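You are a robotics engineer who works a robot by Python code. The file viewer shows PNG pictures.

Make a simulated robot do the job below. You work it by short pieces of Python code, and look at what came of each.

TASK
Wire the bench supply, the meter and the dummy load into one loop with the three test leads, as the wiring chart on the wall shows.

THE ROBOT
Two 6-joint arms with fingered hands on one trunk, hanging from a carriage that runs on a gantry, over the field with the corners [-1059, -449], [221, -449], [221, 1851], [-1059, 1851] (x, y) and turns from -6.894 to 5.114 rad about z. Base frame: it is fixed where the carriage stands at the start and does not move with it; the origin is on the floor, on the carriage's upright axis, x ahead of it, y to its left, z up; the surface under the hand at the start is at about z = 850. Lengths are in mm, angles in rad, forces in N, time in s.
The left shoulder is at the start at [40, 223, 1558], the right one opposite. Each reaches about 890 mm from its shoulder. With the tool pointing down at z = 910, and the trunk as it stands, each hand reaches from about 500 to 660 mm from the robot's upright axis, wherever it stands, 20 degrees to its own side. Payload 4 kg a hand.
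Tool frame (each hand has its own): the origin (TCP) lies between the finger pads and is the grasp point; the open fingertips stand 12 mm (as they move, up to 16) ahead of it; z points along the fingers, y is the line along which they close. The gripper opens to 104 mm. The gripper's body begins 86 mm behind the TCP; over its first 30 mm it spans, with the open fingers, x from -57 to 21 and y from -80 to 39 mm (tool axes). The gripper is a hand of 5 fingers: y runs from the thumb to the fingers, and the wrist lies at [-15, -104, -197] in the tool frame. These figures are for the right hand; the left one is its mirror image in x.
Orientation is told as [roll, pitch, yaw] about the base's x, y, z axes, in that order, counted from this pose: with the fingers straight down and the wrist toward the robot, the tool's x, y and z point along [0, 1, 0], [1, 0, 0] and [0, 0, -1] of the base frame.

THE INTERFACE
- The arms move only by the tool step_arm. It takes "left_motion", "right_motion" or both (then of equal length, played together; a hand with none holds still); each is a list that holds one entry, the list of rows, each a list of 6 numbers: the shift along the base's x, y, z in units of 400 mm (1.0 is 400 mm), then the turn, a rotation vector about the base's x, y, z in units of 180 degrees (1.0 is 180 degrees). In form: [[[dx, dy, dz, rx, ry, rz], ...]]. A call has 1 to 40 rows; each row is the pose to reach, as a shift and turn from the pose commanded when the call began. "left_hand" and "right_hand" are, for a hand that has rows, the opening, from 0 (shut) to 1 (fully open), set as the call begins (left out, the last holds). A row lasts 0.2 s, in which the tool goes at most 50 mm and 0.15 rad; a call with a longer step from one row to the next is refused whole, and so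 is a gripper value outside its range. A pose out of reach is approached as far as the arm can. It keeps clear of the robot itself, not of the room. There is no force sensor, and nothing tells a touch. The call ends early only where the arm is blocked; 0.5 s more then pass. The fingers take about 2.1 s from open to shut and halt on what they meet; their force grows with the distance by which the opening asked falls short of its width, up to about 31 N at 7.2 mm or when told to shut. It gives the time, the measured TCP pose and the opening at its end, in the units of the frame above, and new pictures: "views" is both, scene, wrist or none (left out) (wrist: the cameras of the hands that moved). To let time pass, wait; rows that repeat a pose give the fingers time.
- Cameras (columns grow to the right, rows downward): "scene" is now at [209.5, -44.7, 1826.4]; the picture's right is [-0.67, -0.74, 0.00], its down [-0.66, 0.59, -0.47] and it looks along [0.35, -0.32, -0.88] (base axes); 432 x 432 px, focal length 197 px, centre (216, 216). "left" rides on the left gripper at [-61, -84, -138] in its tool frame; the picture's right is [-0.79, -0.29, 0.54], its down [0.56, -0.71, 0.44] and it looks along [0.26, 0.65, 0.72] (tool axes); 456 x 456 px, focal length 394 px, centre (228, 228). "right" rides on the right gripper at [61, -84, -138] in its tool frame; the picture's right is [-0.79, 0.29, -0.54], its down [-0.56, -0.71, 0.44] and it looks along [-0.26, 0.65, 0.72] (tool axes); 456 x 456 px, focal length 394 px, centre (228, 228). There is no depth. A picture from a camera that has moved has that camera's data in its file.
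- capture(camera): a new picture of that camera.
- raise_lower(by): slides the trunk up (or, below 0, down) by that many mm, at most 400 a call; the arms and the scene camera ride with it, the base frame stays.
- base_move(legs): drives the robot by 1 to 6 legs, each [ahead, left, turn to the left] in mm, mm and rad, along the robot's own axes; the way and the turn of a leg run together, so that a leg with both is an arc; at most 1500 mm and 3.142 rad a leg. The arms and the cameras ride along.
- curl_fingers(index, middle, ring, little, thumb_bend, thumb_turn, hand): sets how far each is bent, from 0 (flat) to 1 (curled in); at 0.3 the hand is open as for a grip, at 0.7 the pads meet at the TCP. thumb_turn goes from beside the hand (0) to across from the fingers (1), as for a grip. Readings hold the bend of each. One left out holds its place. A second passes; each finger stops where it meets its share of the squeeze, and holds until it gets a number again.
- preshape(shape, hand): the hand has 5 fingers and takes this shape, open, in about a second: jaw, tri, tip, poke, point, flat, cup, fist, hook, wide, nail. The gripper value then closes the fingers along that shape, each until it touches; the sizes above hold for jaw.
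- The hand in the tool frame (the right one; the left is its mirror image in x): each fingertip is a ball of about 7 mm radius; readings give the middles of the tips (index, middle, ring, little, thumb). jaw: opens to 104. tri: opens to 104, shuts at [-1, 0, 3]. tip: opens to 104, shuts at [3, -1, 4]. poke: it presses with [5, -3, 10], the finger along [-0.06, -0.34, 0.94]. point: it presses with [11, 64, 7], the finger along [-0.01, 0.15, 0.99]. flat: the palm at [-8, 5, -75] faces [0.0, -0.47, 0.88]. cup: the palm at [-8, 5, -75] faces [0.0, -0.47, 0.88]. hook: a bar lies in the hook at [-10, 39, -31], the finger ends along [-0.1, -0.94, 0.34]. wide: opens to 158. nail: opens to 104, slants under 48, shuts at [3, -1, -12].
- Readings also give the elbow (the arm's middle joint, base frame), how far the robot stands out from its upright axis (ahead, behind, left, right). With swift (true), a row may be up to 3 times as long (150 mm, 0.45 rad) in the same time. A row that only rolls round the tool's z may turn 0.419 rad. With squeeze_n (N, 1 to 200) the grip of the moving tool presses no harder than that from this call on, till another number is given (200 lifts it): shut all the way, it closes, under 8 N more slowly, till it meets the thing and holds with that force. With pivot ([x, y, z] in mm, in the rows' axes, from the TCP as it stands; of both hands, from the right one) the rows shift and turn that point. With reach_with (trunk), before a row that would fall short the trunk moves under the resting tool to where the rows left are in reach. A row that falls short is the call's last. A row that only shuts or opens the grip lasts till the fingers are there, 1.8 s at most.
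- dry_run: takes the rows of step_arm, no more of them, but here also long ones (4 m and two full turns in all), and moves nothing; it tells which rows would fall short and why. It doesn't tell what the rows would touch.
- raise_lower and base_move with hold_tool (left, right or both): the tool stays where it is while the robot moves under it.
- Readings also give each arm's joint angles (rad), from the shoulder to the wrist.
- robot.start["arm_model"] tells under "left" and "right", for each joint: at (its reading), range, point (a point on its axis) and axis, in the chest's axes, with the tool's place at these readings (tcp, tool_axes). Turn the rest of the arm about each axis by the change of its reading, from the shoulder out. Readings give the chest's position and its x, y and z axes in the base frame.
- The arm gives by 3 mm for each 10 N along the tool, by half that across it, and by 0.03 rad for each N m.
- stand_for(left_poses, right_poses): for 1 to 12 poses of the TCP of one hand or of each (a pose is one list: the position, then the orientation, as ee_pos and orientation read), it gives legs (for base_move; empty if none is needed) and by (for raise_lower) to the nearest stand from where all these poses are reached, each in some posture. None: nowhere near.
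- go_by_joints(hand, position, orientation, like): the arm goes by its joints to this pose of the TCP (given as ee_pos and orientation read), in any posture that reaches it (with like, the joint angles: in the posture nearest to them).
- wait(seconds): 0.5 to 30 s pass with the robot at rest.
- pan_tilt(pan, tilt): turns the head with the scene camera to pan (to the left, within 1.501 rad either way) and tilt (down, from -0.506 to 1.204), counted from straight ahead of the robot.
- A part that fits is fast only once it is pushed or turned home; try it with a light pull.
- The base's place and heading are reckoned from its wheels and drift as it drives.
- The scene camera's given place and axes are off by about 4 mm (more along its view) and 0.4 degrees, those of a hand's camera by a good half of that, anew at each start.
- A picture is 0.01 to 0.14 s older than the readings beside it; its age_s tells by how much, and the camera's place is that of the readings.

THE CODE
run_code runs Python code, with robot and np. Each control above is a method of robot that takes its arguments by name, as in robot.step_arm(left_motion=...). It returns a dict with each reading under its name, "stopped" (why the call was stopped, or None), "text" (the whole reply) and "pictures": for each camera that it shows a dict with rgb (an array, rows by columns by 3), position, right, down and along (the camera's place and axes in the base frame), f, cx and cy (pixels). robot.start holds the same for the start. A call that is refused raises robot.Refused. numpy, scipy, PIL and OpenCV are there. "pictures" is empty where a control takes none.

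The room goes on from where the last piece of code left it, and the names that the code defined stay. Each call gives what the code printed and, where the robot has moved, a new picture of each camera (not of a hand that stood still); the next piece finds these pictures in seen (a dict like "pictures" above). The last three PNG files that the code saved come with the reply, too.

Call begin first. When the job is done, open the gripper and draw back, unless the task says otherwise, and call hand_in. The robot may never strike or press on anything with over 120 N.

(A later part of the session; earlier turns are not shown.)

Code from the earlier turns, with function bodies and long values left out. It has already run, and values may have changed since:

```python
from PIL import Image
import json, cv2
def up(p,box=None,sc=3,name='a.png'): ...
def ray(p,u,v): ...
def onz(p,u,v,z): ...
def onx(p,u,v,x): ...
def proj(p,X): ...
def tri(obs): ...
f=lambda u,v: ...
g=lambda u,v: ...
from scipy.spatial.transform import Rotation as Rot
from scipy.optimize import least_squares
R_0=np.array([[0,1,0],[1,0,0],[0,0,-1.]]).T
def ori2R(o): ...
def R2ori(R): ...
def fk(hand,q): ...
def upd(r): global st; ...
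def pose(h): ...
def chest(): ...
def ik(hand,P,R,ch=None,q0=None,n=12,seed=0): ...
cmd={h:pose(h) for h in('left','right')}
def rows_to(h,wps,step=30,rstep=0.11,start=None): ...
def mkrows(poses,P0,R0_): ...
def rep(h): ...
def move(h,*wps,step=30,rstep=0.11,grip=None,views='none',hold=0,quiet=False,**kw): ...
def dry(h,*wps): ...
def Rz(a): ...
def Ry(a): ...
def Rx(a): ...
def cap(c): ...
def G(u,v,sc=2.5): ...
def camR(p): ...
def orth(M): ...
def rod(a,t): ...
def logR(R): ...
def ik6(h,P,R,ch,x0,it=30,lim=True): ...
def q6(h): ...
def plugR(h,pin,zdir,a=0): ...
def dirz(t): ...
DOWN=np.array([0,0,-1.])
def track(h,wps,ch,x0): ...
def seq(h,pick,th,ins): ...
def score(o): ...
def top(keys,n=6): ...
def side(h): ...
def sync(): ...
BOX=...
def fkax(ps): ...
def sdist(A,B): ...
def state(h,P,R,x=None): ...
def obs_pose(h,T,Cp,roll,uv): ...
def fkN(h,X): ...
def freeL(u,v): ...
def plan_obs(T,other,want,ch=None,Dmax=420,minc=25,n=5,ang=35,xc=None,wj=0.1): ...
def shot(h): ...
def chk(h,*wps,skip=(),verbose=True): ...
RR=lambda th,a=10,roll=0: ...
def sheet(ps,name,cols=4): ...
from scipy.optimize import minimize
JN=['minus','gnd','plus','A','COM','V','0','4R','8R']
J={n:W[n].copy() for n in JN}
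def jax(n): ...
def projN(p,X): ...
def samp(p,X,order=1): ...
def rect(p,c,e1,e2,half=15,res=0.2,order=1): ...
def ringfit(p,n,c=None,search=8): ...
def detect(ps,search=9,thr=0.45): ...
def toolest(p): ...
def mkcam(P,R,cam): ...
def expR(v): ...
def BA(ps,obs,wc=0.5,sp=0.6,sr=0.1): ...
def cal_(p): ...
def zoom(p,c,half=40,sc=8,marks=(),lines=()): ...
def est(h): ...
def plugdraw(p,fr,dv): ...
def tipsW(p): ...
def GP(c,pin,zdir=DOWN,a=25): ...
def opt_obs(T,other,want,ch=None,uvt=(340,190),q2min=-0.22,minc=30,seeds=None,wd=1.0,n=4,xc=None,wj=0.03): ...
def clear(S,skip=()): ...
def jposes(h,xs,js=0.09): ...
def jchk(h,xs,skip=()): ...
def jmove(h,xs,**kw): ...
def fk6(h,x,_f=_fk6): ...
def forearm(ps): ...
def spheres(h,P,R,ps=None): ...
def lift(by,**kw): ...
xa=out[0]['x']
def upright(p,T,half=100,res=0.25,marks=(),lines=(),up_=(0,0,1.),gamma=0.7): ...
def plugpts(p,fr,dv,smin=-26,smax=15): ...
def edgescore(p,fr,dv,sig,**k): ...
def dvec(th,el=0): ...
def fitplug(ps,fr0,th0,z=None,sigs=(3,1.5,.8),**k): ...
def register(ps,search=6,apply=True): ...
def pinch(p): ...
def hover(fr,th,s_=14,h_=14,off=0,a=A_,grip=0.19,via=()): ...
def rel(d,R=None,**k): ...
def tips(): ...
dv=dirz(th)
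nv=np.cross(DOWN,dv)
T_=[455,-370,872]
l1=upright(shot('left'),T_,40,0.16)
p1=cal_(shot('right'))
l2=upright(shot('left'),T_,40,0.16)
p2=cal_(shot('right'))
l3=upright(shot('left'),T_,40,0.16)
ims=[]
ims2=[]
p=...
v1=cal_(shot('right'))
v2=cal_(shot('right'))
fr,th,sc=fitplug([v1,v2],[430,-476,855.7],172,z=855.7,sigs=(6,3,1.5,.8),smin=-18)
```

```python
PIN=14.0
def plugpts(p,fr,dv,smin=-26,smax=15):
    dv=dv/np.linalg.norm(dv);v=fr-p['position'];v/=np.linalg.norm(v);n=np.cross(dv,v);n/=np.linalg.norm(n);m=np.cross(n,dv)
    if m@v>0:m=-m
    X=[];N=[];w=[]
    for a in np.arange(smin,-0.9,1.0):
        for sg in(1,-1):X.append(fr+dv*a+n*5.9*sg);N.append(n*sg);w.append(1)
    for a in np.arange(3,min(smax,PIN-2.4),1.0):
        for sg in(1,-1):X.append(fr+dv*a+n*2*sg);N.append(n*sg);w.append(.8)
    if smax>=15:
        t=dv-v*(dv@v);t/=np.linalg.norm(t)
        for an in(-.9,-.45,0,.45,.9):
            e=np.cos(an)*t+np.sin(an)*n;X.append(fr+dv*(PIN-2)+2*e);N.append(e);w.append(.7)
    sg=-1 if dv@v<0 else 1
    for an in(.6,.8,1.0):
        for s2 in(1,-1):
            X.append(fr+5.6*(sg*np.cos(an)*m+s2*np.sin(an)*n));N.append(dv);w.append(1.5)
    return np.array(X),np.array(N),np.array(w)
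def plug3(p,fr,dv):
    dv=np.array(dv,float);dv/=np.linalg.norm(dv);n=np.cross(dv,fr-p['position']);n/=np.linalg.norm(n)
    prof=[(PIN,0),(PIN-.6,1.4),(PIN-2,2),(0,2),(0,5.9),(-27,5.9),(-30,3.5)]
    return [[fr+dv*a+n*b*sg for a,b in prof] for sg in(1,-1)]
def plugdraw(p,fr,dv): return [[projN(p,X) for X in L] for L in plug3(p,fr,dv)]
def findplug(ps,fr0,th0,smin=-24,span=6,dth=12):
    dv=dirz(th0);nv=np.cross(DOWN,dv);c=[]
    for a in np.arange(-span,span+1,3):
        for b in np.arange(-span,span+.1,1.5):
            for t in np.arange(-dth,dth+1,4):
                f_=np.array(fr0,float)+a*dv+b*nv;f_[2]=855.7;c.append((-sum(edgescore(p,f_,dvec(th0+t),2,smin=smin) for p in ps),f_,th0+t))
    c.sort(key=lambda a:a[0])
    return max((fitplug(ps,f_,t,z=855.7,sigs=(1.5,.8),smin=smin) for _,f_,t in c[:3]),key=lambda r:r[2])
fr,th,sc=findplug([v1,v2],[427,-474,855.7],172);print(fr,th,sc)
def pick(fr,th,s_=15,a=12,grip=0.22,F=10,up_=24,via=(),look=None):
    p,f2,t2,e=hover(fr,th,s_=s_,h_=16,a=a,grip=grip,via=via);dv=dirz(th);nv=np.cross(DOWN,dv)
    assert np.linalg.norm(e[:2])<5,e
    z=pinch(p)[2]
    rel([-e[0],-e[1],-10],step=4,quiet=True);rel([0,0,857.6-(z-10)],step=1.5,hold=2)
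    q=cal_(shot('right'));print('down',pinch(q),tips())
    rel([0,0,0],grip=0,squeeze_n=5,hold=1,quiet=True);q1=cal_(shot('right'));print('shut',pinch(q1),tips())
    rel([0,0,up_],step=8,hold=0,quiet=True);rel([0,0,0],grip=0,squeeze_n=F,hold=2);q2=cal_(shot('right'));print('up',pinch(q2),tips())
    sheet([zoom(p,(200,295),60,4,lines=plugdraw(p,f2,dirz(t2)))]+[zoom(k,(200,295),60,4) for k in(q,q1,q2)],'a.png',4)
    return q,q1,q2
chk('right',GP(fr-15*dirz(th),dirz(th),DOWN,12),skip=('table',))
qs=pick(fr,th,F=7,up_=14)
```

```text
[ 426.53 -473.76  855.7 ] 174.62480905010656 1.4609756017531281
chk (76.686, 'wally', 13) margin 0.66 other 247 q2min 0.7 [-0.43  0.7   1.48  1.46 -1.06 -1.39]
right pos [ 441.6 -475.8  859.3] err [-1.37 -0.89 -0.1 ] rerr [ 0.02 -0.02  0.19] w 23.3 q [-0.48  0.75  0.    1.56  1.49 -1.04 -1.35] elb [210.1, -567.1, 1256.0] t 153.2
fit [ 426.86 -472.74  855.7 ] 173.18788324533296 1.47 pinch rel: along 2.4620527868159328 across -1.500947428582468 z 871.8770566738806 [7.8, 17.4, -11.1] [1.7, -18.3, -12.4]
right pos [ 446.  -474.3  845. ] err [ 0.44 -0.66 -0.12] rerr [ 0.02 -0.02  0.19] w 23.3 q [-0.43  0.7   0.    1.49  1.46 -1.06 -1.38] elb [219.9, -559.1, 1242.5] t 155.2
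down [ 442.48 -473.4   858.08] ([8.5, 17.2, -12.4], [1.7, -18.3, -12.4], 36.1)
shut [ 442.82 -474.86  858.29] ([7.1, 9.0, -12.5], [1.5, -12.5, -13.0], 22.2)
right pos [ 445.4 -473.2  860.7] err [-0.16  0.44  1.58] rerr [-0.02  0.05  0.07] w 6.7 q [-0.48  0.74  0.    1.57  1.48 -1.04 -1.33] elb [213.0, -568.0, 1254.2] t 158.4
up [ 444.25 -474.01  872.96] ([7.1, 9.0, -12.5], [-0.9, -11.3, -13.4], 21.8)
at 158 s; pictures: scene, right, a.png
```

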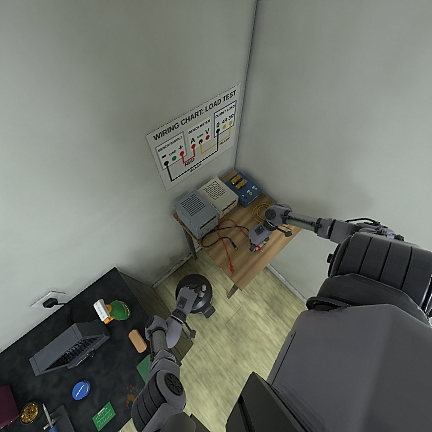

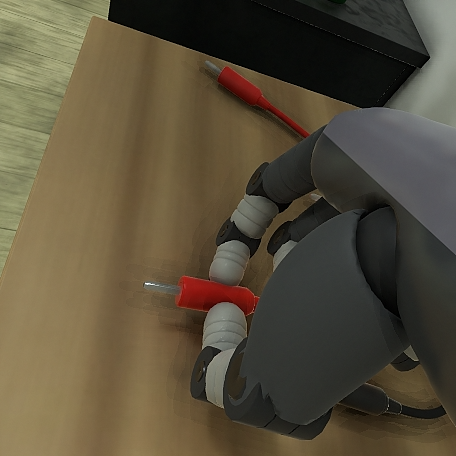

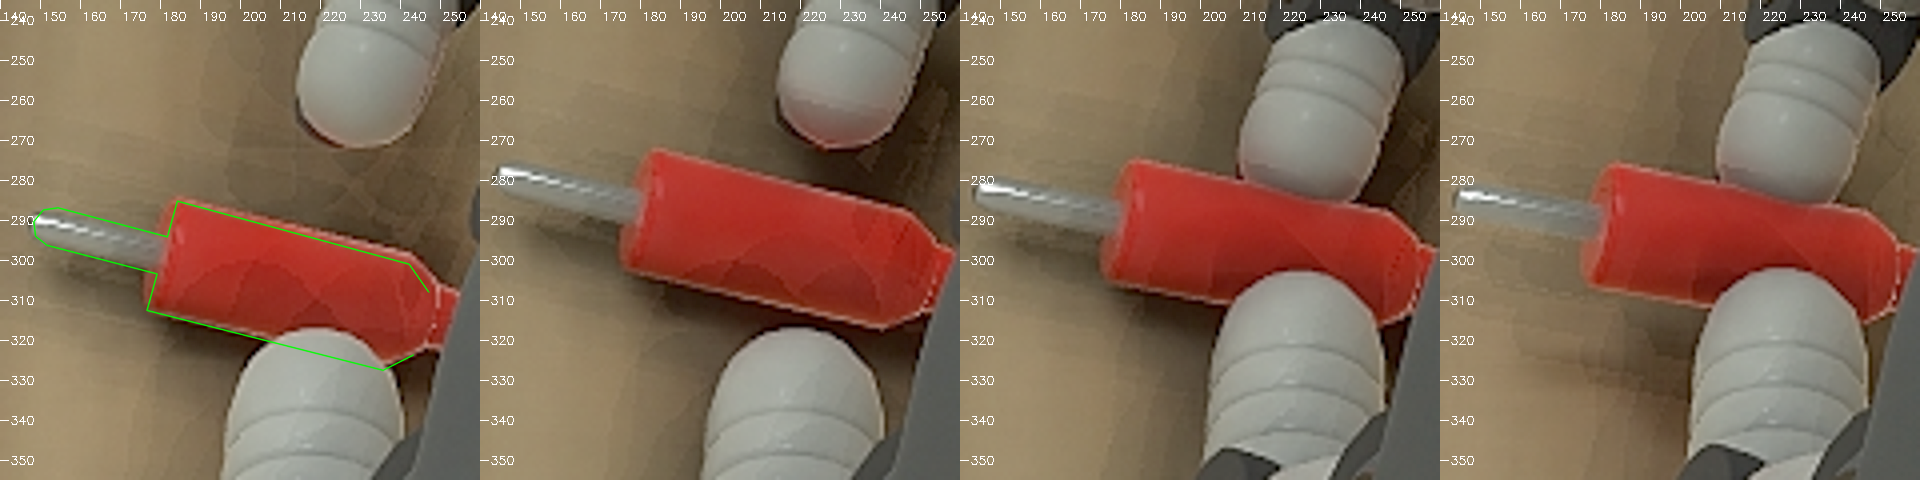

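```python
def place(xy,th,a=12,z=872):
    move('right',GP([xy[0],xy[1],z],dirz(th),DOWN,a),step=15,rstep=0.08,quiet=True)
    move('right',GP([xy[0],xy[1],858.5],dirz(th),DOWN,a),step=4,hold=1)
    rel([0,0,0],grip=0.24,hold=3,quiet=True);rel([0,0,45],step=10,quiet=True)
place([455,-412],150)
jchk('left',[xa]);jmove('left',[xa])
def ortho(p,z=853,x=(350,720),y=(-750,-250),res=0.5):
    a,b=np.meshgrid(np.arange(y[1],y[0],-res),np.arange(x[1],x[0],-res))
    X=np.stack([b,a,np.full(a.shape,z)],-1);im=(255*(samp(p,X,1).clip(0,255)/255)**.8).astype(np.uint8).copy()
    for k in range(-(-x[0]//50)*50,x[1],50):
        v=int((x[1]-k)/res);cv2.line(im,(0,v),(12,v),(255,255,255));cv2.putText(im,str(k),(14,v+4),0,0.45,(255,255,255))
    for k in range(-(-y[0]//50)*50,y[1],50):
        u=int((y[1]-k)/res);cv2.line(im,(u,0),(u,12),(255,255,255));cv2.putText(im,str(k),(u-18,26),0,0.45,(255,255,255))
    return im
OV=([520,-500,1050],Rz(-50)@Rx(0)@Ry(8)@R_0)
chk('right',OV);move('right',OV,hold=1);ov=cal_(shot('right'));Image.fromarray(ortho(ov)).save('a.png')
```

```text
right pos [ 455.2 -411.1  844.8] err [-1.27  1.29 -0.1 ] rerr [ 0.01 -0.19  0.07] w 6.6 q [-0.55  0.57  0.    1.7   1.2  -0.77 -0.86] elb [167.5, -529.9, 1229.3] t 161.1
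jchk (39.885, 'bench', 5) other 202
left pos [ 575.5 -157.5  882.7] err [ 0.01 -1.74  1.21] rerr [0.11 0.12 0.15] w 0.0 q [ 0.45 -0.19  0.    0.23  1.78 -1.25 -2.84] elb [341.1, 86.3, 1201.6] t 166.6
chk (53.824, 'table', 0) margin 0.22 other 214 q2min 0.71 [-0.74  0.91  2.29  0.13 -1.43  1.74]
right pos [ 518.7 -500.3 1051.4] err [-1.3 -0.3  1.4] rerr [ 0.1   0.01 -0.08] w 24.8 q [-0.76  0.94  0.    2.31  0.13 -1.42  1.77] elb [196.3, -618.3, 1325.6] t 170.4
at 170 s; pictures: scene, right, left, a.png
```

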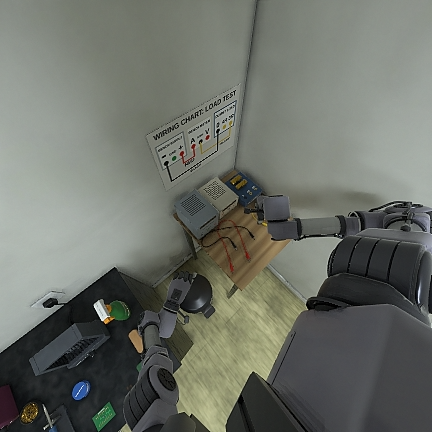

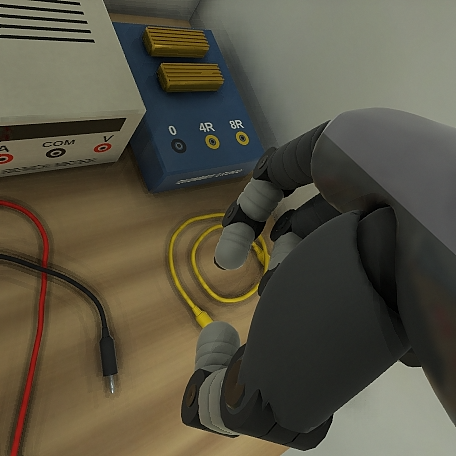

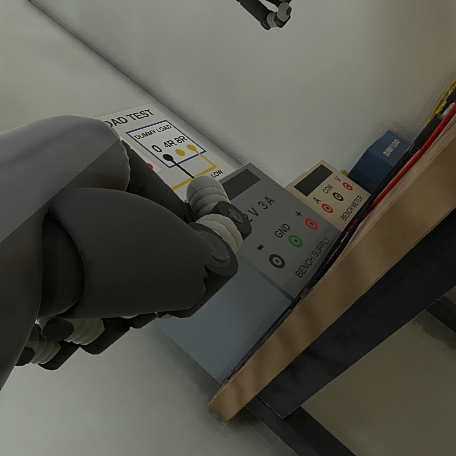

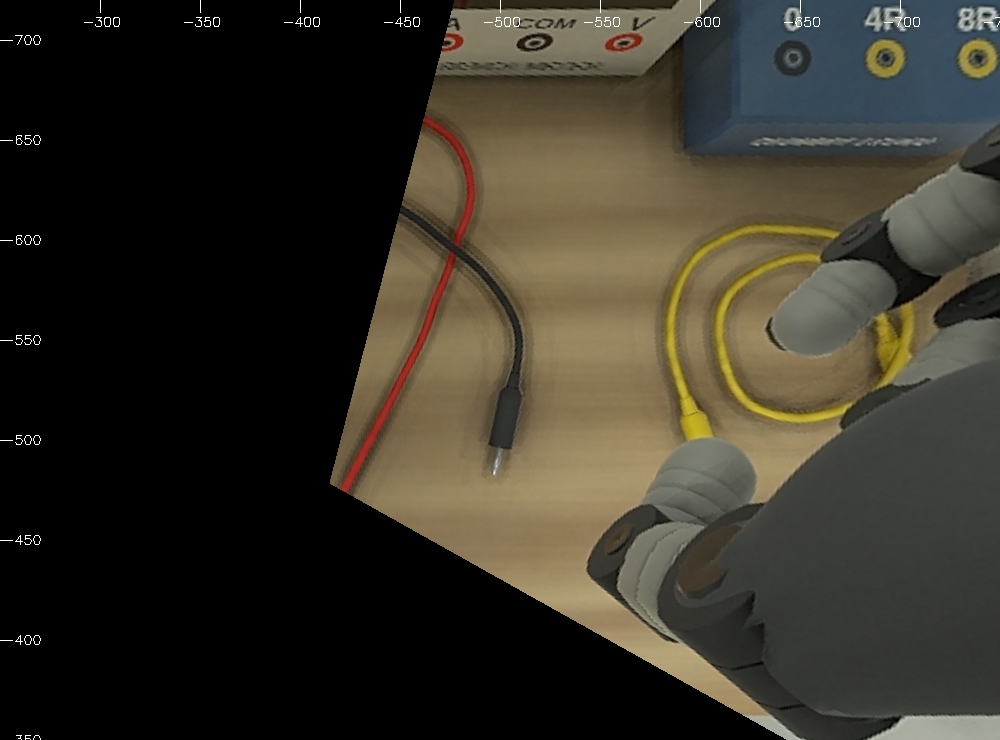

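```python
W1=GP([545,-400,990],dirz(80),DOWN,5);W2=GP([560,-400,925],dirz(120),DOWN,10);W3=GP([550,-402,900],dirz(160),DOWN,14)
chk('right',W1,W2,W3)
move('right',W1,hold=1);ov=cal_(shot('right'));Image.fromarray(ortho(ov)).save('b.png')
move('right',W2,hold=1);v1=cal_(shot('right'))
move('right',W3,hold=1);v2=cal_(shot('right'))
fr,th,sc=findplug([v1,v2],[518,-397,855.7],167,smin=-20);print(fr,th,sc)
sheet([zoom(p,projN(p,fr-8*dvec(th)),70,4,lines=plugdraw(p,fr,dvec(th))) for p in (v1,v2)],'a.png',2)
```

```text
chk (33.229, 'supply', 0) margin 0.26 other 183 q2min 0.23 [-0.24  0.58  1.59  1.22 -1.11 -0.9 ]
right pos [ 542.  -405.1  977.8] err [-2.85 -1.96  1.12] rerr [-0.37 -0.05 -0.05] w 24.8 q [-0.55  0.24  0.    2.09 -0.23 -1.02  0.9 ] elb [120.4, -428.9, 1193.1] t 171.9
right pos [ 559.9 -402.8  911.6] err [-1.42 -1.31  0.14] rerr [-0.05  0.1  -0.02] w 24.8 q [-0.48  0.5   0.    1.85  0.61 -0.72  0.04] elb [176.8, -508.4, 1211.3] t 173.8
right pos [ 549.4 -400.3  886.6] err [-1.67  1.67  0.24] rerr [ 0.17 -0.33  0.08] w 24.8 q [-0.25  0.59  0.    1.61  1.22 -1.1  -0.9 ] elb [252.0, -516.2, 1207.9] t 175.7
[ 517.   -396.53  855.7 ] 166.949903006436 1.497312289465704
at 176 s; pictures: scene, right, b.png, a.png
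```

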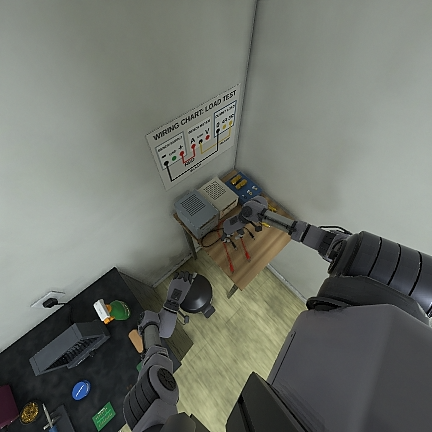

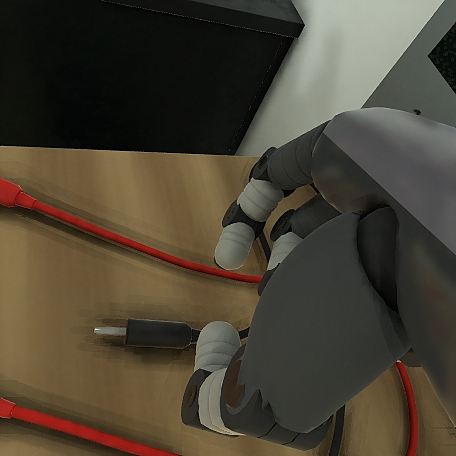

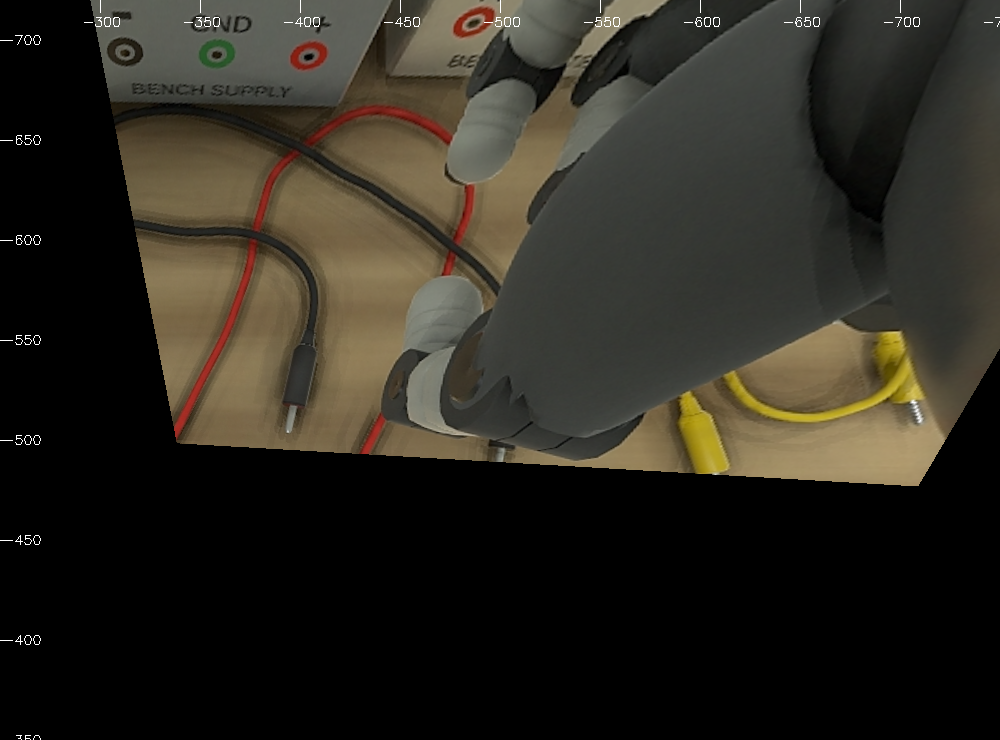

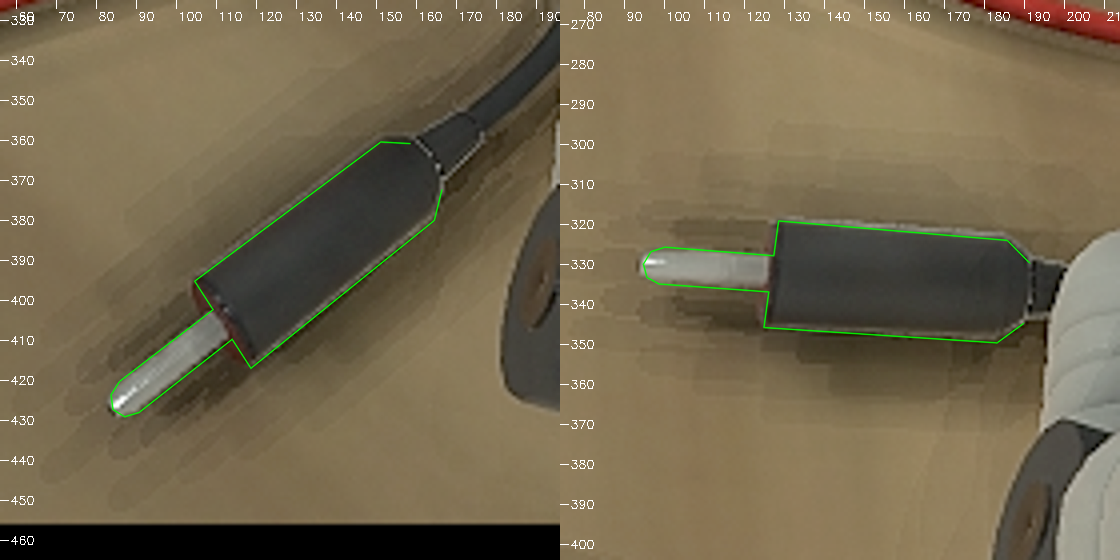

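```python
qs=pick(fr,th,s_=16,a=17,F=10,up_=24)
Image.fromarray(upright(shot('left'),[545,-400,880],50,0.16)).save('b.png')
```

```text
right pos [ 532.5 -400.4  860.8] err [-0.45 -0.58  1.48] rerr [ 0.01  0.05 -0.03] w 21.7 q [-0.18  0.53  0.    1.47  1.22 -1.22 -1.06] elb [266.4, -494.6, 1194.2] t 177.6
fit [ 518.37 -396.63  855.7 ] 166.30537580377535 1.54 pinch rel: along 1.74572899809293 across -0.06892142931500557 z 873.3502271364056 [6.9, 17.3, -12.4] [0.0, -17.8, -12.9]
right pos [ 532.6 -399.8  844.9] err [-2.07  0.35  1.33] rerr [ 0.04 -0.16 -0.2 ] w 22.1 q [-0.14  0.5   0.    1.39  1.21 -1.22 -1.11] elb [274.2, -484.1, 1189.0] t 179.9
down [ 533.17 -400.22  857.72] ([6.9, 17.3, -12.4], [0.2, -18.6, -13.0], 36.5)
shut [ 532.19 -402.19  857.88] ([6.9, 9.1, -12.0], [0.8, -14.3, -13.3], 24.2)
right pos [ 532.2 -398.2  870.5] err [-2.47  1.95  2.93] rerr [ 0.09 -0.06 -0.15] w 6.8 q [-0.19  0.55  0.    1.5   1.22 -1.23 -1.03] elb [263.7, -500.7, 1196.6] t 182.5
up [ 531.75 -400.33  881.81] ([6.4, 7.9, -11.5], [0.7, -12.7, -12.5], 21.4)
at 183 s; pictures: scene, right, a.png, b.png
```

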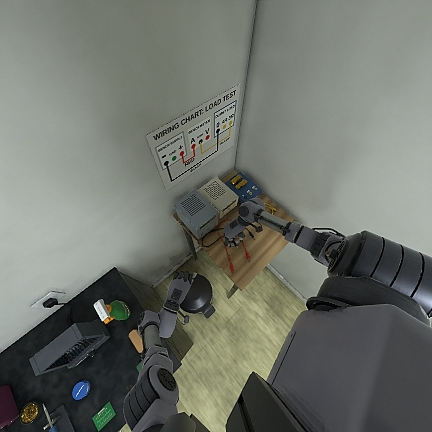

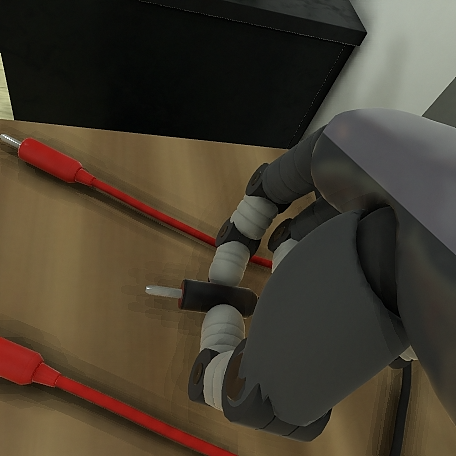

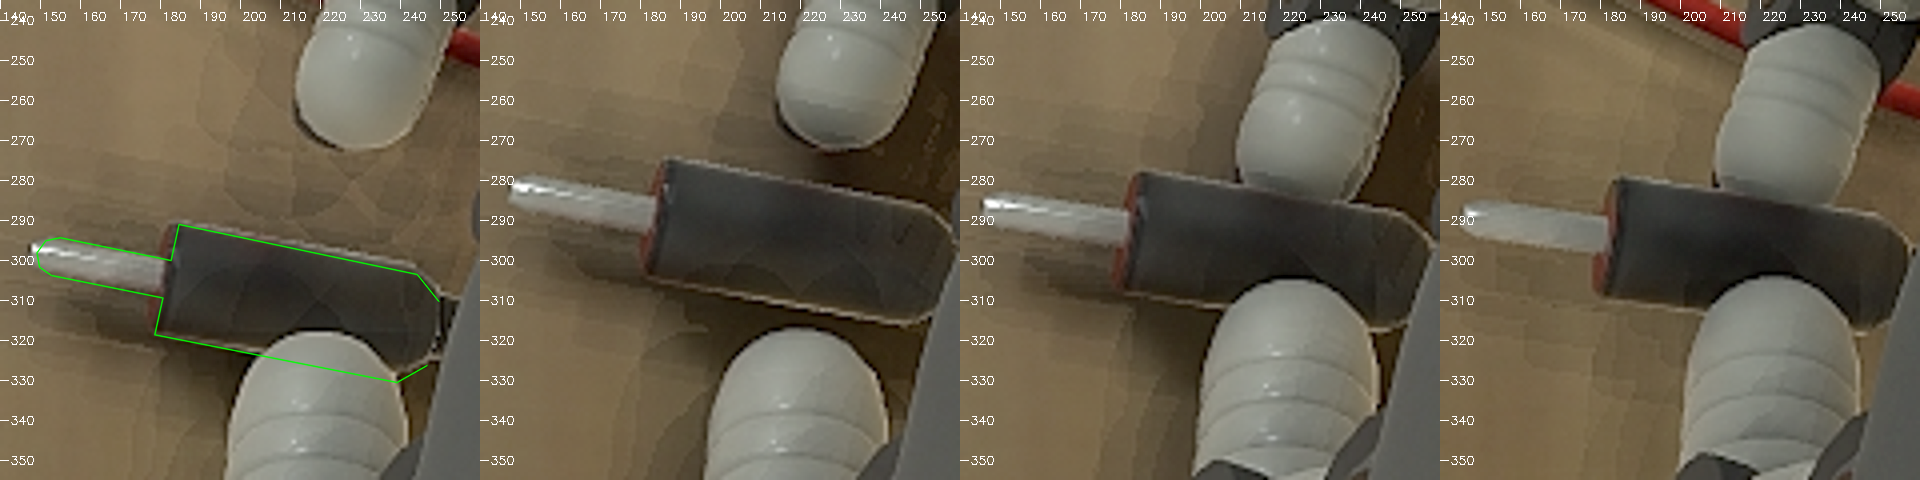

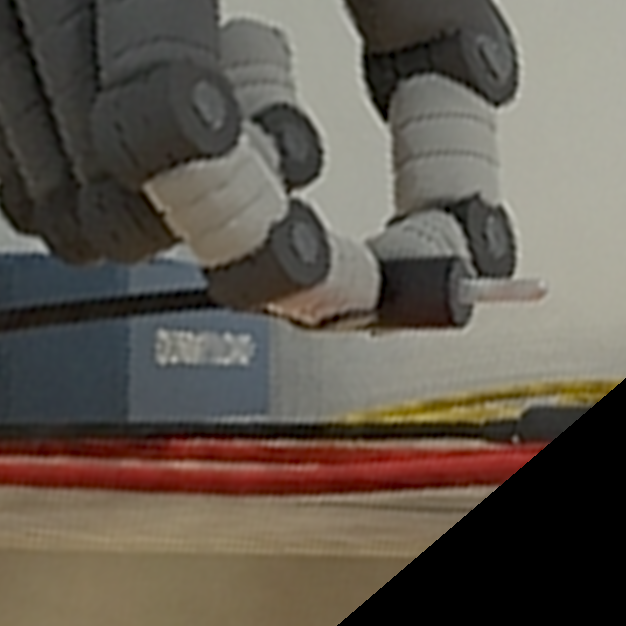

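```python
BOX['supply']=([666,-420,850],[860,-288,990]);BOX['meter']=([680,-572,850],[860,-443,938])
def GPr(c,th,roll,a): return GP(c,dirz(th),rod(dirz(th),np.radians(roll))@DOWN,a)
wp=[GPr([540,-390,925],140,0,17),GPr([555,-360,930],90,10,17),GPr([570,-330,915],45,20,17),GPr([592,-315,892],0,25,17)]
chk('right',*wp,skip=('table',));dry('right',*wp)
```

```text
chk (45.51, 'supply', 0) margin 0.32 other 99 q2min -0.08 [-0.13 -0.08  1.58 -0.3  -1.41  2.17]
every row is in reach
right fingertips at the last pose, as now bent (base frame): [[592.0, -323.0, 888.0], [567.0, -323.0, 929.0], [549.0, -320.0, 933.0], [533.0, -314.0, 936.0], [591.0, -303.0, 898.0]]
at 183 s; pictures: scene
```

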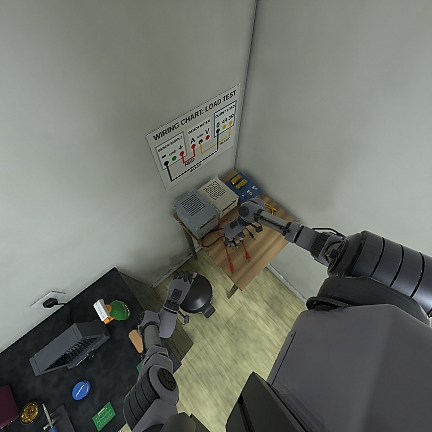

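```python
pairs=[]
for w in wp:
    move('right',w,step=15,rstep=0.09,hold=1);pairs.append((cal_(shot('right')),shot('left')));print(tips())
sheet([zoom(a,(195,295),60,4) for a,b in pairs]+[upright(b,pinch(a),40,0.167)[:480,:480] for a,b in pairs],'a.png',4)
```

```text
right pos [ 538.2 -387.6  910.7] err [-2.27  2.28 -0.62] rerr [-0.06 -0.03  0.34] w 6.7 q [-0.42  0.62  0.    1.81  1.09 -0.89 -0.42] elb [209.7, -538.0, 1224.9] t 184.2
([6.4, 7.9, -11.5], [0.7, -12.7, -12.5], 21.4)
right pos [ 552.3 -359.8  918. ] err [-0.72  0.48  1.54] rerr [ 0.01 -0.03 -0.1 ] w 6.8 q [-0.41  0.26  0.    1.91  0.19 -1.01  0.66] elb [166.7, -432.4, 1175.8] t 186.7
([6.4, 7.9, -11.5], [0.7, -12.7, -12.5], 21.4)
right pos [ 565.1 -327.3  902.9] err [-1.66 -0.14  0.89] rerr [-0.06 -0.1   0.17] w 6.8 q [-0.27  0.02  0.    1.78 -0.19 -1.28  1.39] elb [194.4, -336.7, 1152.7] t 188.9
([6.4, 7.9, -11.5], [0.7, -12.7, -12.5], 21.4)
right pos [ 590.2 -310.3  879.9] err [-1.52 -0.72  0.46] rerr [-0.36  0.01  0.08] w 6.8 q [-0.13 -0.08  0.    1.59 -0.31 -1.41  2.17] elb [230.1, -294.4, 1147.3] t 191.3
([6.4, 7.9, -11.5], [0.7, -12.7, -12.5], 21.4)
at 191 s; pictures: scene, right, a.png
```

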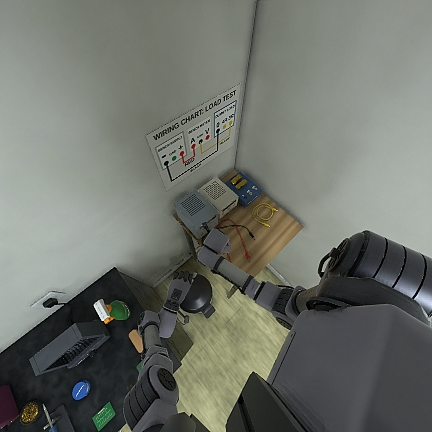

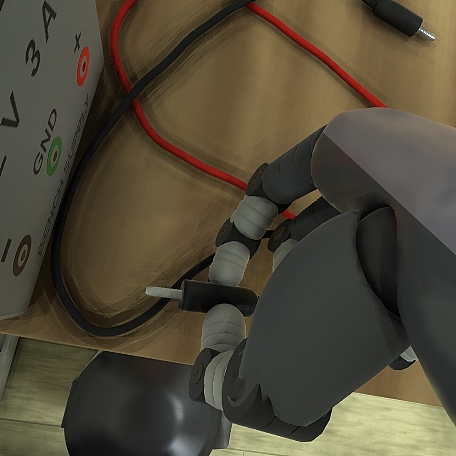

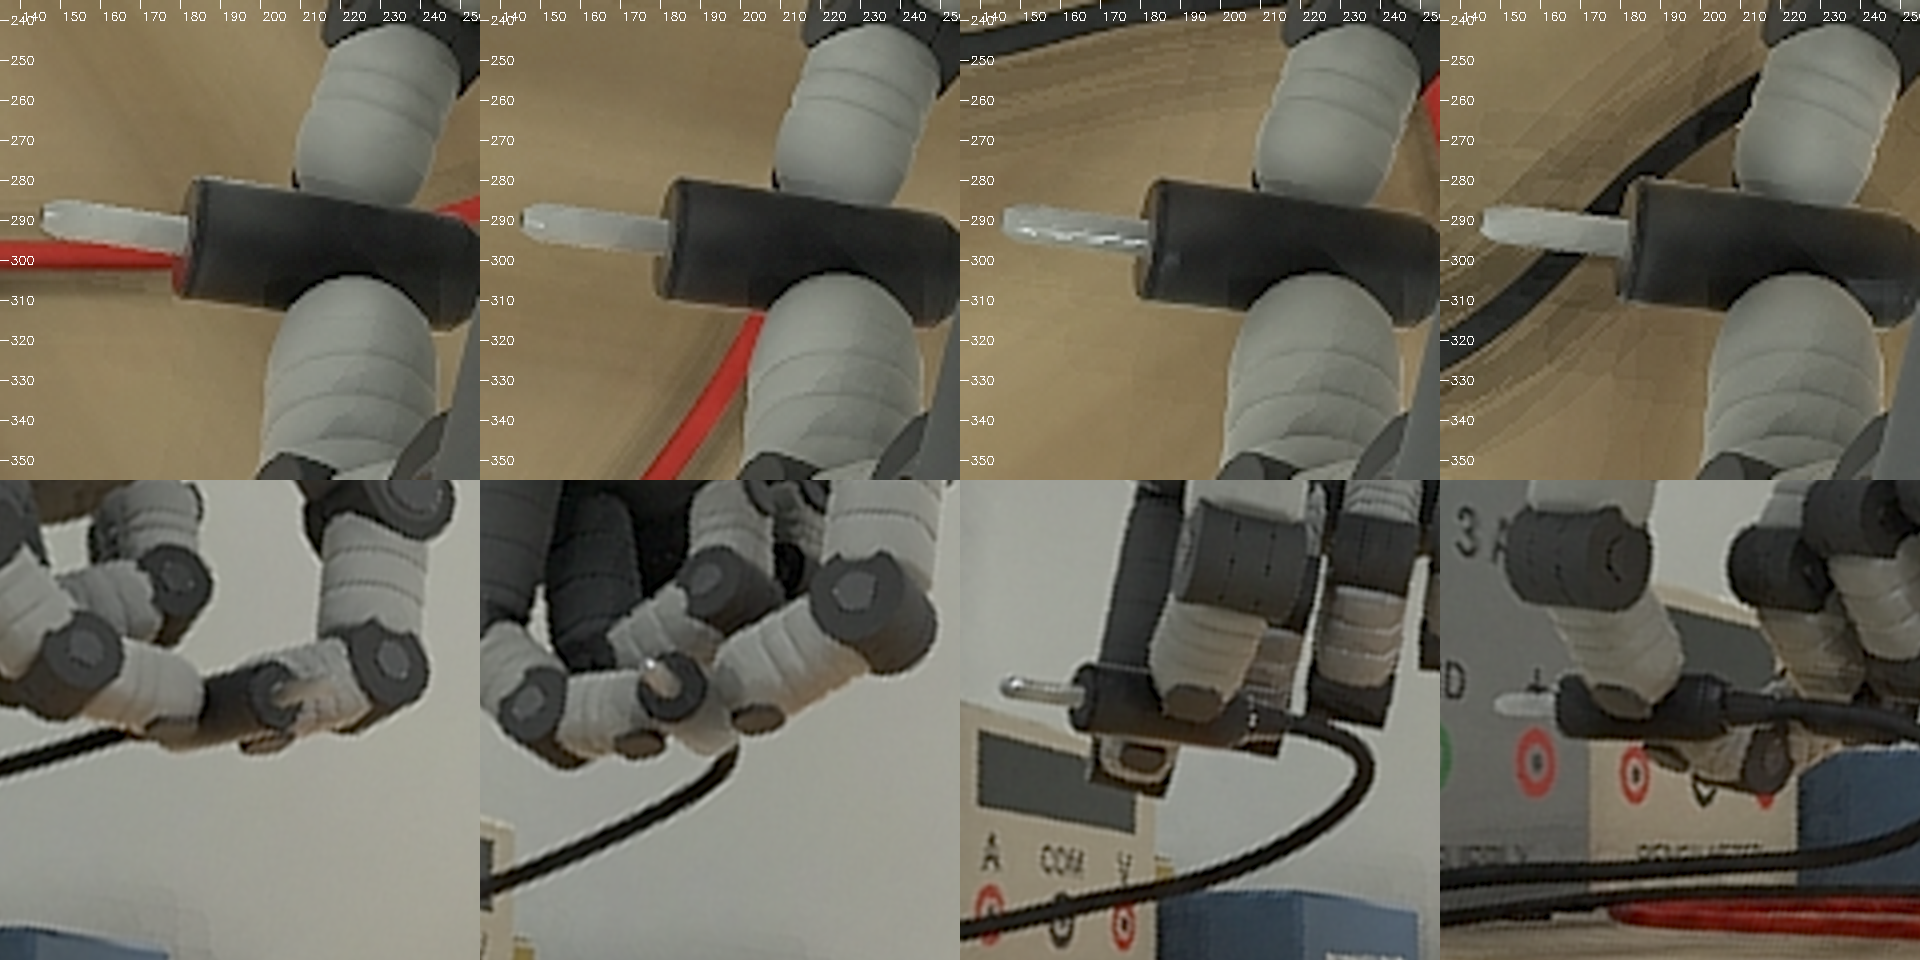

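```python
def lock(p,names=None,search=5,sp=None,sr=None,thr=0.4,verbose=True):
    """refine a picture's camera pose on the jack rings"""
    left=p['h']=='left';sp=sp or(2.5 if left else .7);sr=sr or(.35 if left else .12);obs=[]
    for n in names or JN:
        d=J[n]-p['position'];uv=projN(p,J[n])
        if d@p['along']<30 or not(6<uv[0]<450 and 6<uv[1]<450):continue
        nrm=np.cross(*jax(n));
        if abs(d@nrm)/np.linalg.norm(d)<0.06:continue
        uv,f_,X=ringfit(p,n,search=search)
        if f_<thr:obs.append((n,uv,f_))
    q={k:v for k,v in p.items()}
    if not obs:print('no rings');return q
    piv=p['position'] if left else p['Pe'];C0=camR(p)
    def cm(x):
        E=expR(np.radians(x[3:]));C=E@C0
        return dict(position=piv+x[:3]+E@(p['position']-piv),right=C[:,0],down=C[:,1],along=C[:,2],f=394.2,cx=228.,cy=228.)
    def res(x):c=cm(x);return np.r_[np.concatenate([(projN(c,J[n])-uv)/(.1+f_) for n,uv,f_ in obs]),x[:3]/sp,x[3:]/sr]
    r=least_squares(res,np.zeros(6));q.update(cm(r.x));q['obs']=obs
    if not left:q['Pe']=p['Pe']+r.x[:3];q['Re']=expR(np.radians(r.x[3:]))@p['Re']
    if verbose:print('lock',p['h'],r.x,[(n,round(f_,2),(projN(q,J[n])-uv).round(1).tolist()) for n,uv,f_ in obs])
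    return q
def fit3(ps,fr0,d0,smins,sigs=(2,1.2,.7),prior=None):
    d0=np.array(d0,float);d0/=np.linalg.norm(d0);e1=np.cross(d0,[.3,.2,.9]);e1/=np.linalg.norm(e1);e2=np.cross(d0,e1)
    def un(y):
        d=d0+np.radians(y[3])*e1+np.radians(y[4])*e2;return fr0+y[:3],d/np.linalg.norm(d)
    best=None
    for x in[np.zeros(5)]+[np.r_[sg*1.5*e,0,0] for e in(e1,e2) for sg in(1,-1)]:
        for sig in sigs:
            f_=lambda y:-sum(edgescore(p,*un(y),sig,smin=sm) for p,sm in zip(ps,smins))
            r=minimize(f_,x,method='Nelder-Mead',options=dict(xatol=.02,fatol=1e-4,initial_simplex=np.vstack([x,x+np.diag([1,1,1,3,3])*sig*.5])));x=r.x
        if best is None or r.fun<best.fun:best=r
    return (*un(best.x),-best.fun/len(ps))
def ringline(n,r=8):
    e1,e2=jax(n);return [J[n]+r*(np.cos(a)*e1+np.sin(a)*e2) for a in np.linspace(0,2*np.pi,33)]
a,b=pairs[-1];a=lock(a);b=lock(b,['minus','gnd','plus','A']);LCAM=b
c_=pinch(a);f3,d3,sc=fit3([a,b],c_+[16,0,-2],[1,0,0],[-10,-6]);print(c_,f3,d3,sc)
def show2(a,b,f3,d3,n,name='a.png',half=30):
    T=f3+d3*8
    sheet([upright(p,T,half,half/400,lines=plug3(p,f3,d3)+[ringline(n),ringline(n,2.2)],up_=u_) for p,u_ in((a,(0,-1.,0.01)),(b,(0,0,1.)))],name,2)
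show2(a,b,f3,d3,'minus')
```

```text
lock right [-0.77  0.63 -0.2  -0.    0.    0.03] [('minus', np.float64(0.22), [0.1, 0.1]), ('gnd', np.float64(0.36), [-0.1, -0.1]), ('plus', np.float64(0.34), [0.0, 0.0])]
lock left [-1.85 -1.6  -1.31  0.13  0.09 -0.29] [('minus', np.float64(0.05), [0.0, -0.0])]
[ 590.4  -313.73  891.47] [ 606.64 -312.5   892.25] [0.99 0.09 0.04] 1.7461137989458684
at 191 s; pictures: a.png
```

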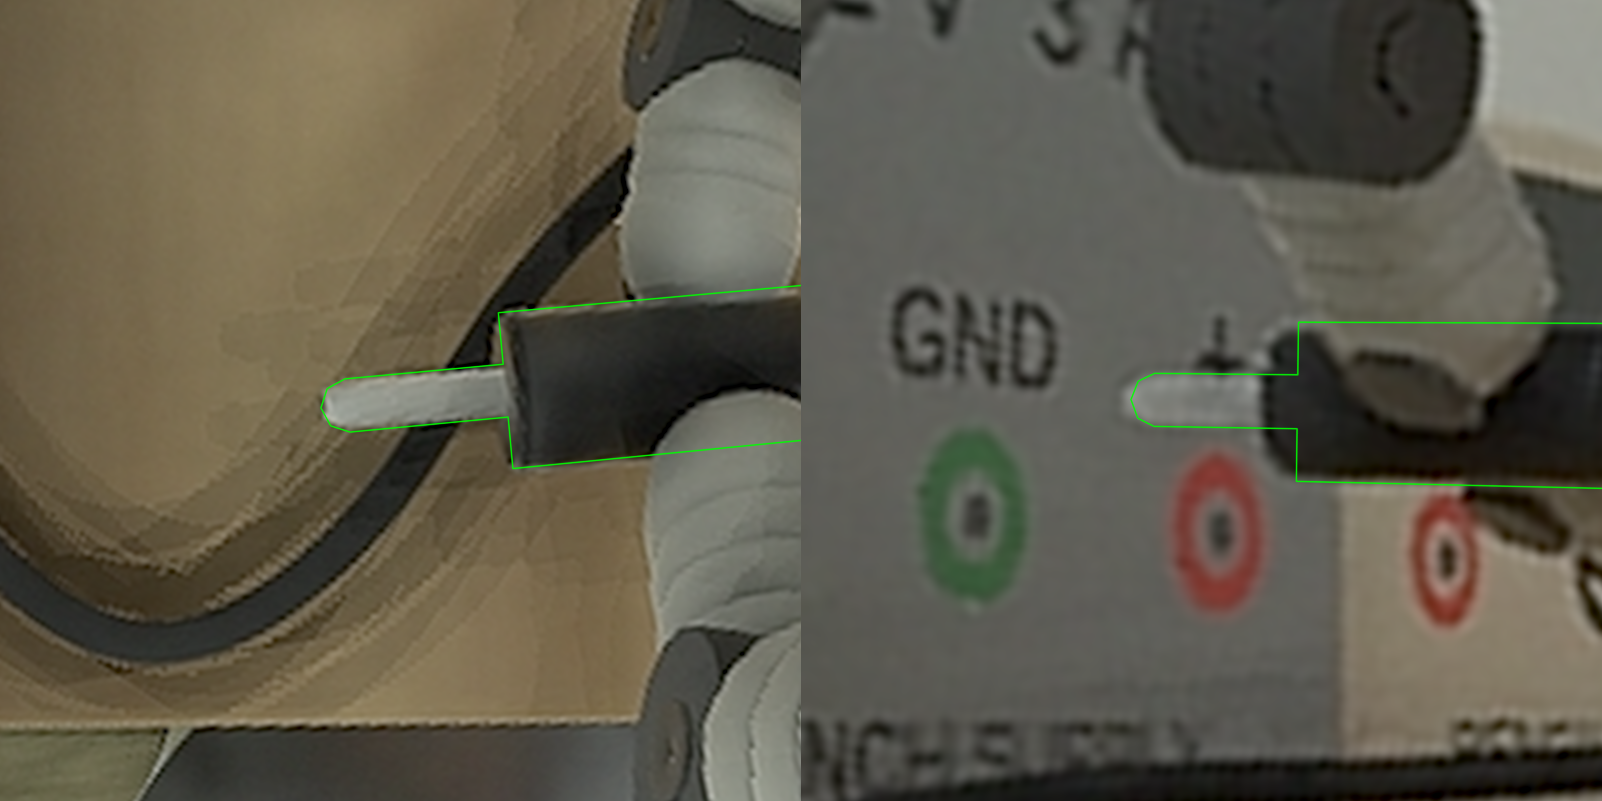

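```python
def jin(n):
    if n in('0','4R','8R'):return DOWN.copy()
    a,b=(J['minus'],J['plus']) if n in('minus','gnd','plus') else (J['A'],J['V'])
    v=np.cross([0,0,1.],b-a);v/=np.linalg.norm(v);return v
def align(f3,d3,n,gap,rot=True,off=(0,0,0),**k):
    tipp=f3+PIN*d3;u=jin(n);E=Rot.align_vectors([u],[d3])[0].as_matrix() if rot else np.eye(3)
    tgt=J[n]-gap*u+np.array(off);P,R=cmd['right']
    k.setdefault('step',6);k.setdefault('hold',2);k.setdefault('rstep',0.05)
    move('right',(tgt+E@(P-tipp),E@R),**k);return tgt-PIN*(E@d3),E@d3
def lockL(b,names):
    global LCAM
    b=dict(b)
    if LCAM is not None and np.linalg.norm(LCAM['cmd'][0]-b['cmd'][0])<1e-6:
        for k in('position','right','down','along'):b[k]=LCAM[k]
        b=lock(b,names,search=3,sp=1,sr=.1)
    else:
        b=lock(b,names,search=8,verbose=False);b=lock(b,names,search=3)
    LCAM=b;return b
def measure(f0,d0,n,namesL=None,namesR=None,name='a.png',smins=(-10,-6),half=25):
    a=lock(cal_(shot('right')),namesR,search=3);b=lockL(shot('left'),namesL or['minus','gnd','plus','A','COM'])
    f3,d3,sc=fit3([a,b],f0,d0,smins);t=f3+PIN*d3
    print('tip-jack',t-J[n],'dir',d3.round(3),'score',round(sc,2),'in tool',a['Re'].T@(f3-a['Pe']),(a['Re'].T@d3).round(3),tips())
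    show2(a,b,f3,d3,n,name,half);return a,b,f3,d3
print(jin('minus'))
LCAM=lock(LCAM,['minus','gnd','plus','A'],search=3)
f3,d3,sc=fit3([a,LCAM],f3,d3,[-10,-6]);print(f3,d3)
f0,d0=align(f3,d3,'minus',18)
a,b,f3,d3=measure(f0,d0,'minus')
```

```text
[ 1.   -0.02  0.  ]
lock left [ 0.03  0.13 -0.81 -0.22  0.06 -0.03] [('minus', np.float64(0.06), [0.0, 0.0]), ('gnd', np.float64(0.16), [-0.0, 0.0]), ('plus', np.float64(0.13), [-0.0, -0.1]), ('A', np.float64(0.34), [-0.1, -0.0])]
[ 606.65 -312.5   892.34] [0.99 0.09 0.04]
right pos [ 618.  -309.1  876.7] err [-2.01  0.64  2.02] rerr [-0.08  0.01 -0.02] w 6.8 q [-0.01 -0.06  0.    1.47 -0.28 -1.48  2.28] elb [271.1, -293.5, 1148.8] t 192.9
no rings
lock left [-0.02 -0.02 -0.08  0.    0.   -0.  ] [('minus', np.float64(0.08), [0.0, 0.0])]
tip-jack [-18.47   0.21  -0.21] dir [ 1.   -0.01 -0.08] score 1.31 in tool [17.56 -7.04 -7.22] [ 0.88 -0.3   0.36] ([6.4, 7.9, -11.5], [0.7, -12.7, -12.5], 21.4)
at 193 s; pictures: scene, right, a.png
```

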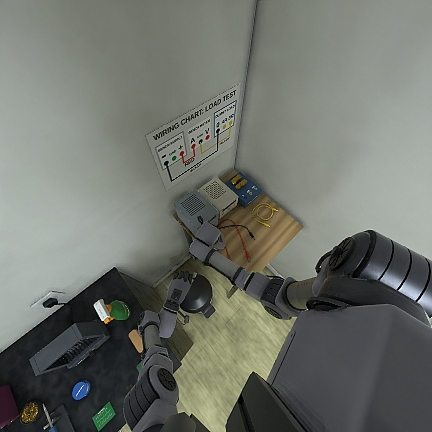

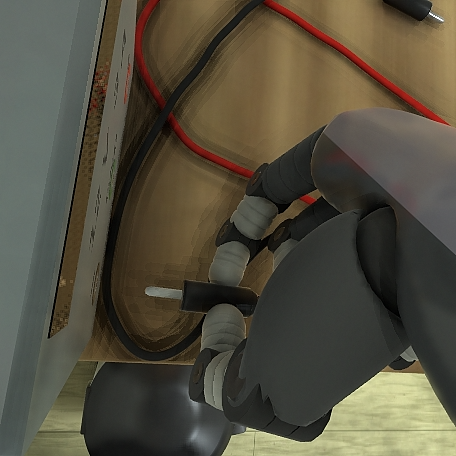

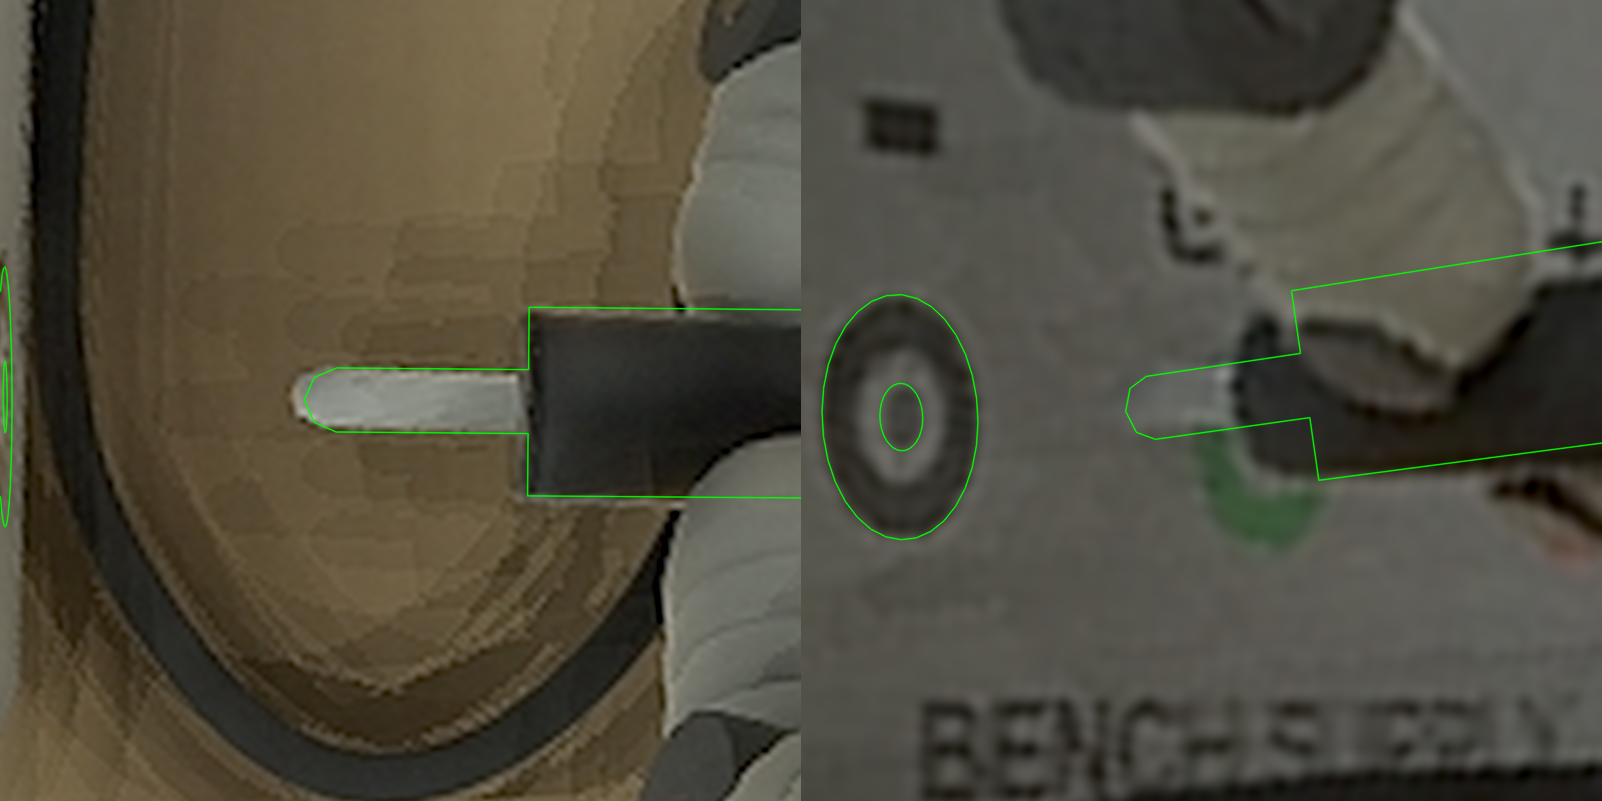

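```python
a0=lock(pairs[-1][0],verbose=False);b0=lock(lock(pairs[-1][1],['minus','gnd','plus','A'],search=8,verbose=False),['minus','gnd','plus','A'],search=3)
fw,dw,sc=fit3([a0,b0],np.array([606.6,-312.5,892.3]),[.99,.09,.04],[-10,-6]);fT=a0['Re'].T@(fw-a0['Pe']);dT=a0['Re'].T@dw;print(fT,dT.round(3))
# the third waypoint shows the plug broadside: check the in-hand pose there
a1,b1=pairs[2];b1=dict(b1)
for k in('position','right','down','along'):b1[k]=b0[k]
f1,d1,sc=fit3([a1,b1],a1['Pe']+a1['Re']@fT,a1['Re']@dT,[-10,-7]);print(a1['Re'].T@(f1-a1['Pe']),(a1['Re'].T@d1).round(3),sc)
def stretch(im):
    g=im.astype(float);lo,hi=np.percentile(g,2),np.percentile(g,98);return ((g-lo)/(hi-lo)*255).clip(0,255).astype(np.uint8)
def side_(b,f,d,n,half=30,px=800,lines=True):
    T=f+d*0;k=dict(half=half,res=2*half/px)
    im=stretch(upright(b,T,**k))
    if lines:
        m=upright({**b,'rgb':np.zeros_like(b['rgb'])},T,lines=plug3(b,f,d)+[ringline(n),ringline(n,2.2)],**k);w=m[...,1:2]/255.*.7;im=(im*(1-w)+np.array([0,255,0])*w).astype(np.uint8)
    return im
fp=a['Pe']+a['Re']@fT;dp=a['Re']@dT;print(fp+PIN*dp-J['minus'],dp)
sheet([side_(b,fp,dp,'minus',35),side_(b,fp,dp,'minus',35,lines=False),side_(b1,f1,d1,'minus',35),side_(b0,fw,dw,'minus',35)],'a.png',2)
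```

```text
lock left [-0.01 -0.   -0.22 -0.06  0.02 -0.  ] [('minus', np.float64(0.06), [0.0, 0.0]), ('gnd', np.float64(0.16), [-0.0, -0.0]), ('plus', np.float64(0.13), [-0.0, -0.0]), ('A', np.float64(0.33), [-0.0, 0.0])]
[18.37 -7.6  -7.55] [ 0.9  -0.33  0.29]
[18.5  -7.7  -7.54] [ 0.9  -0.31  0.31] 1.7264402560092527
[-17.61   0.01   1.6 ] [ 1.   -0.02 -0.  ]
at 193 s; pictures: a.png
```

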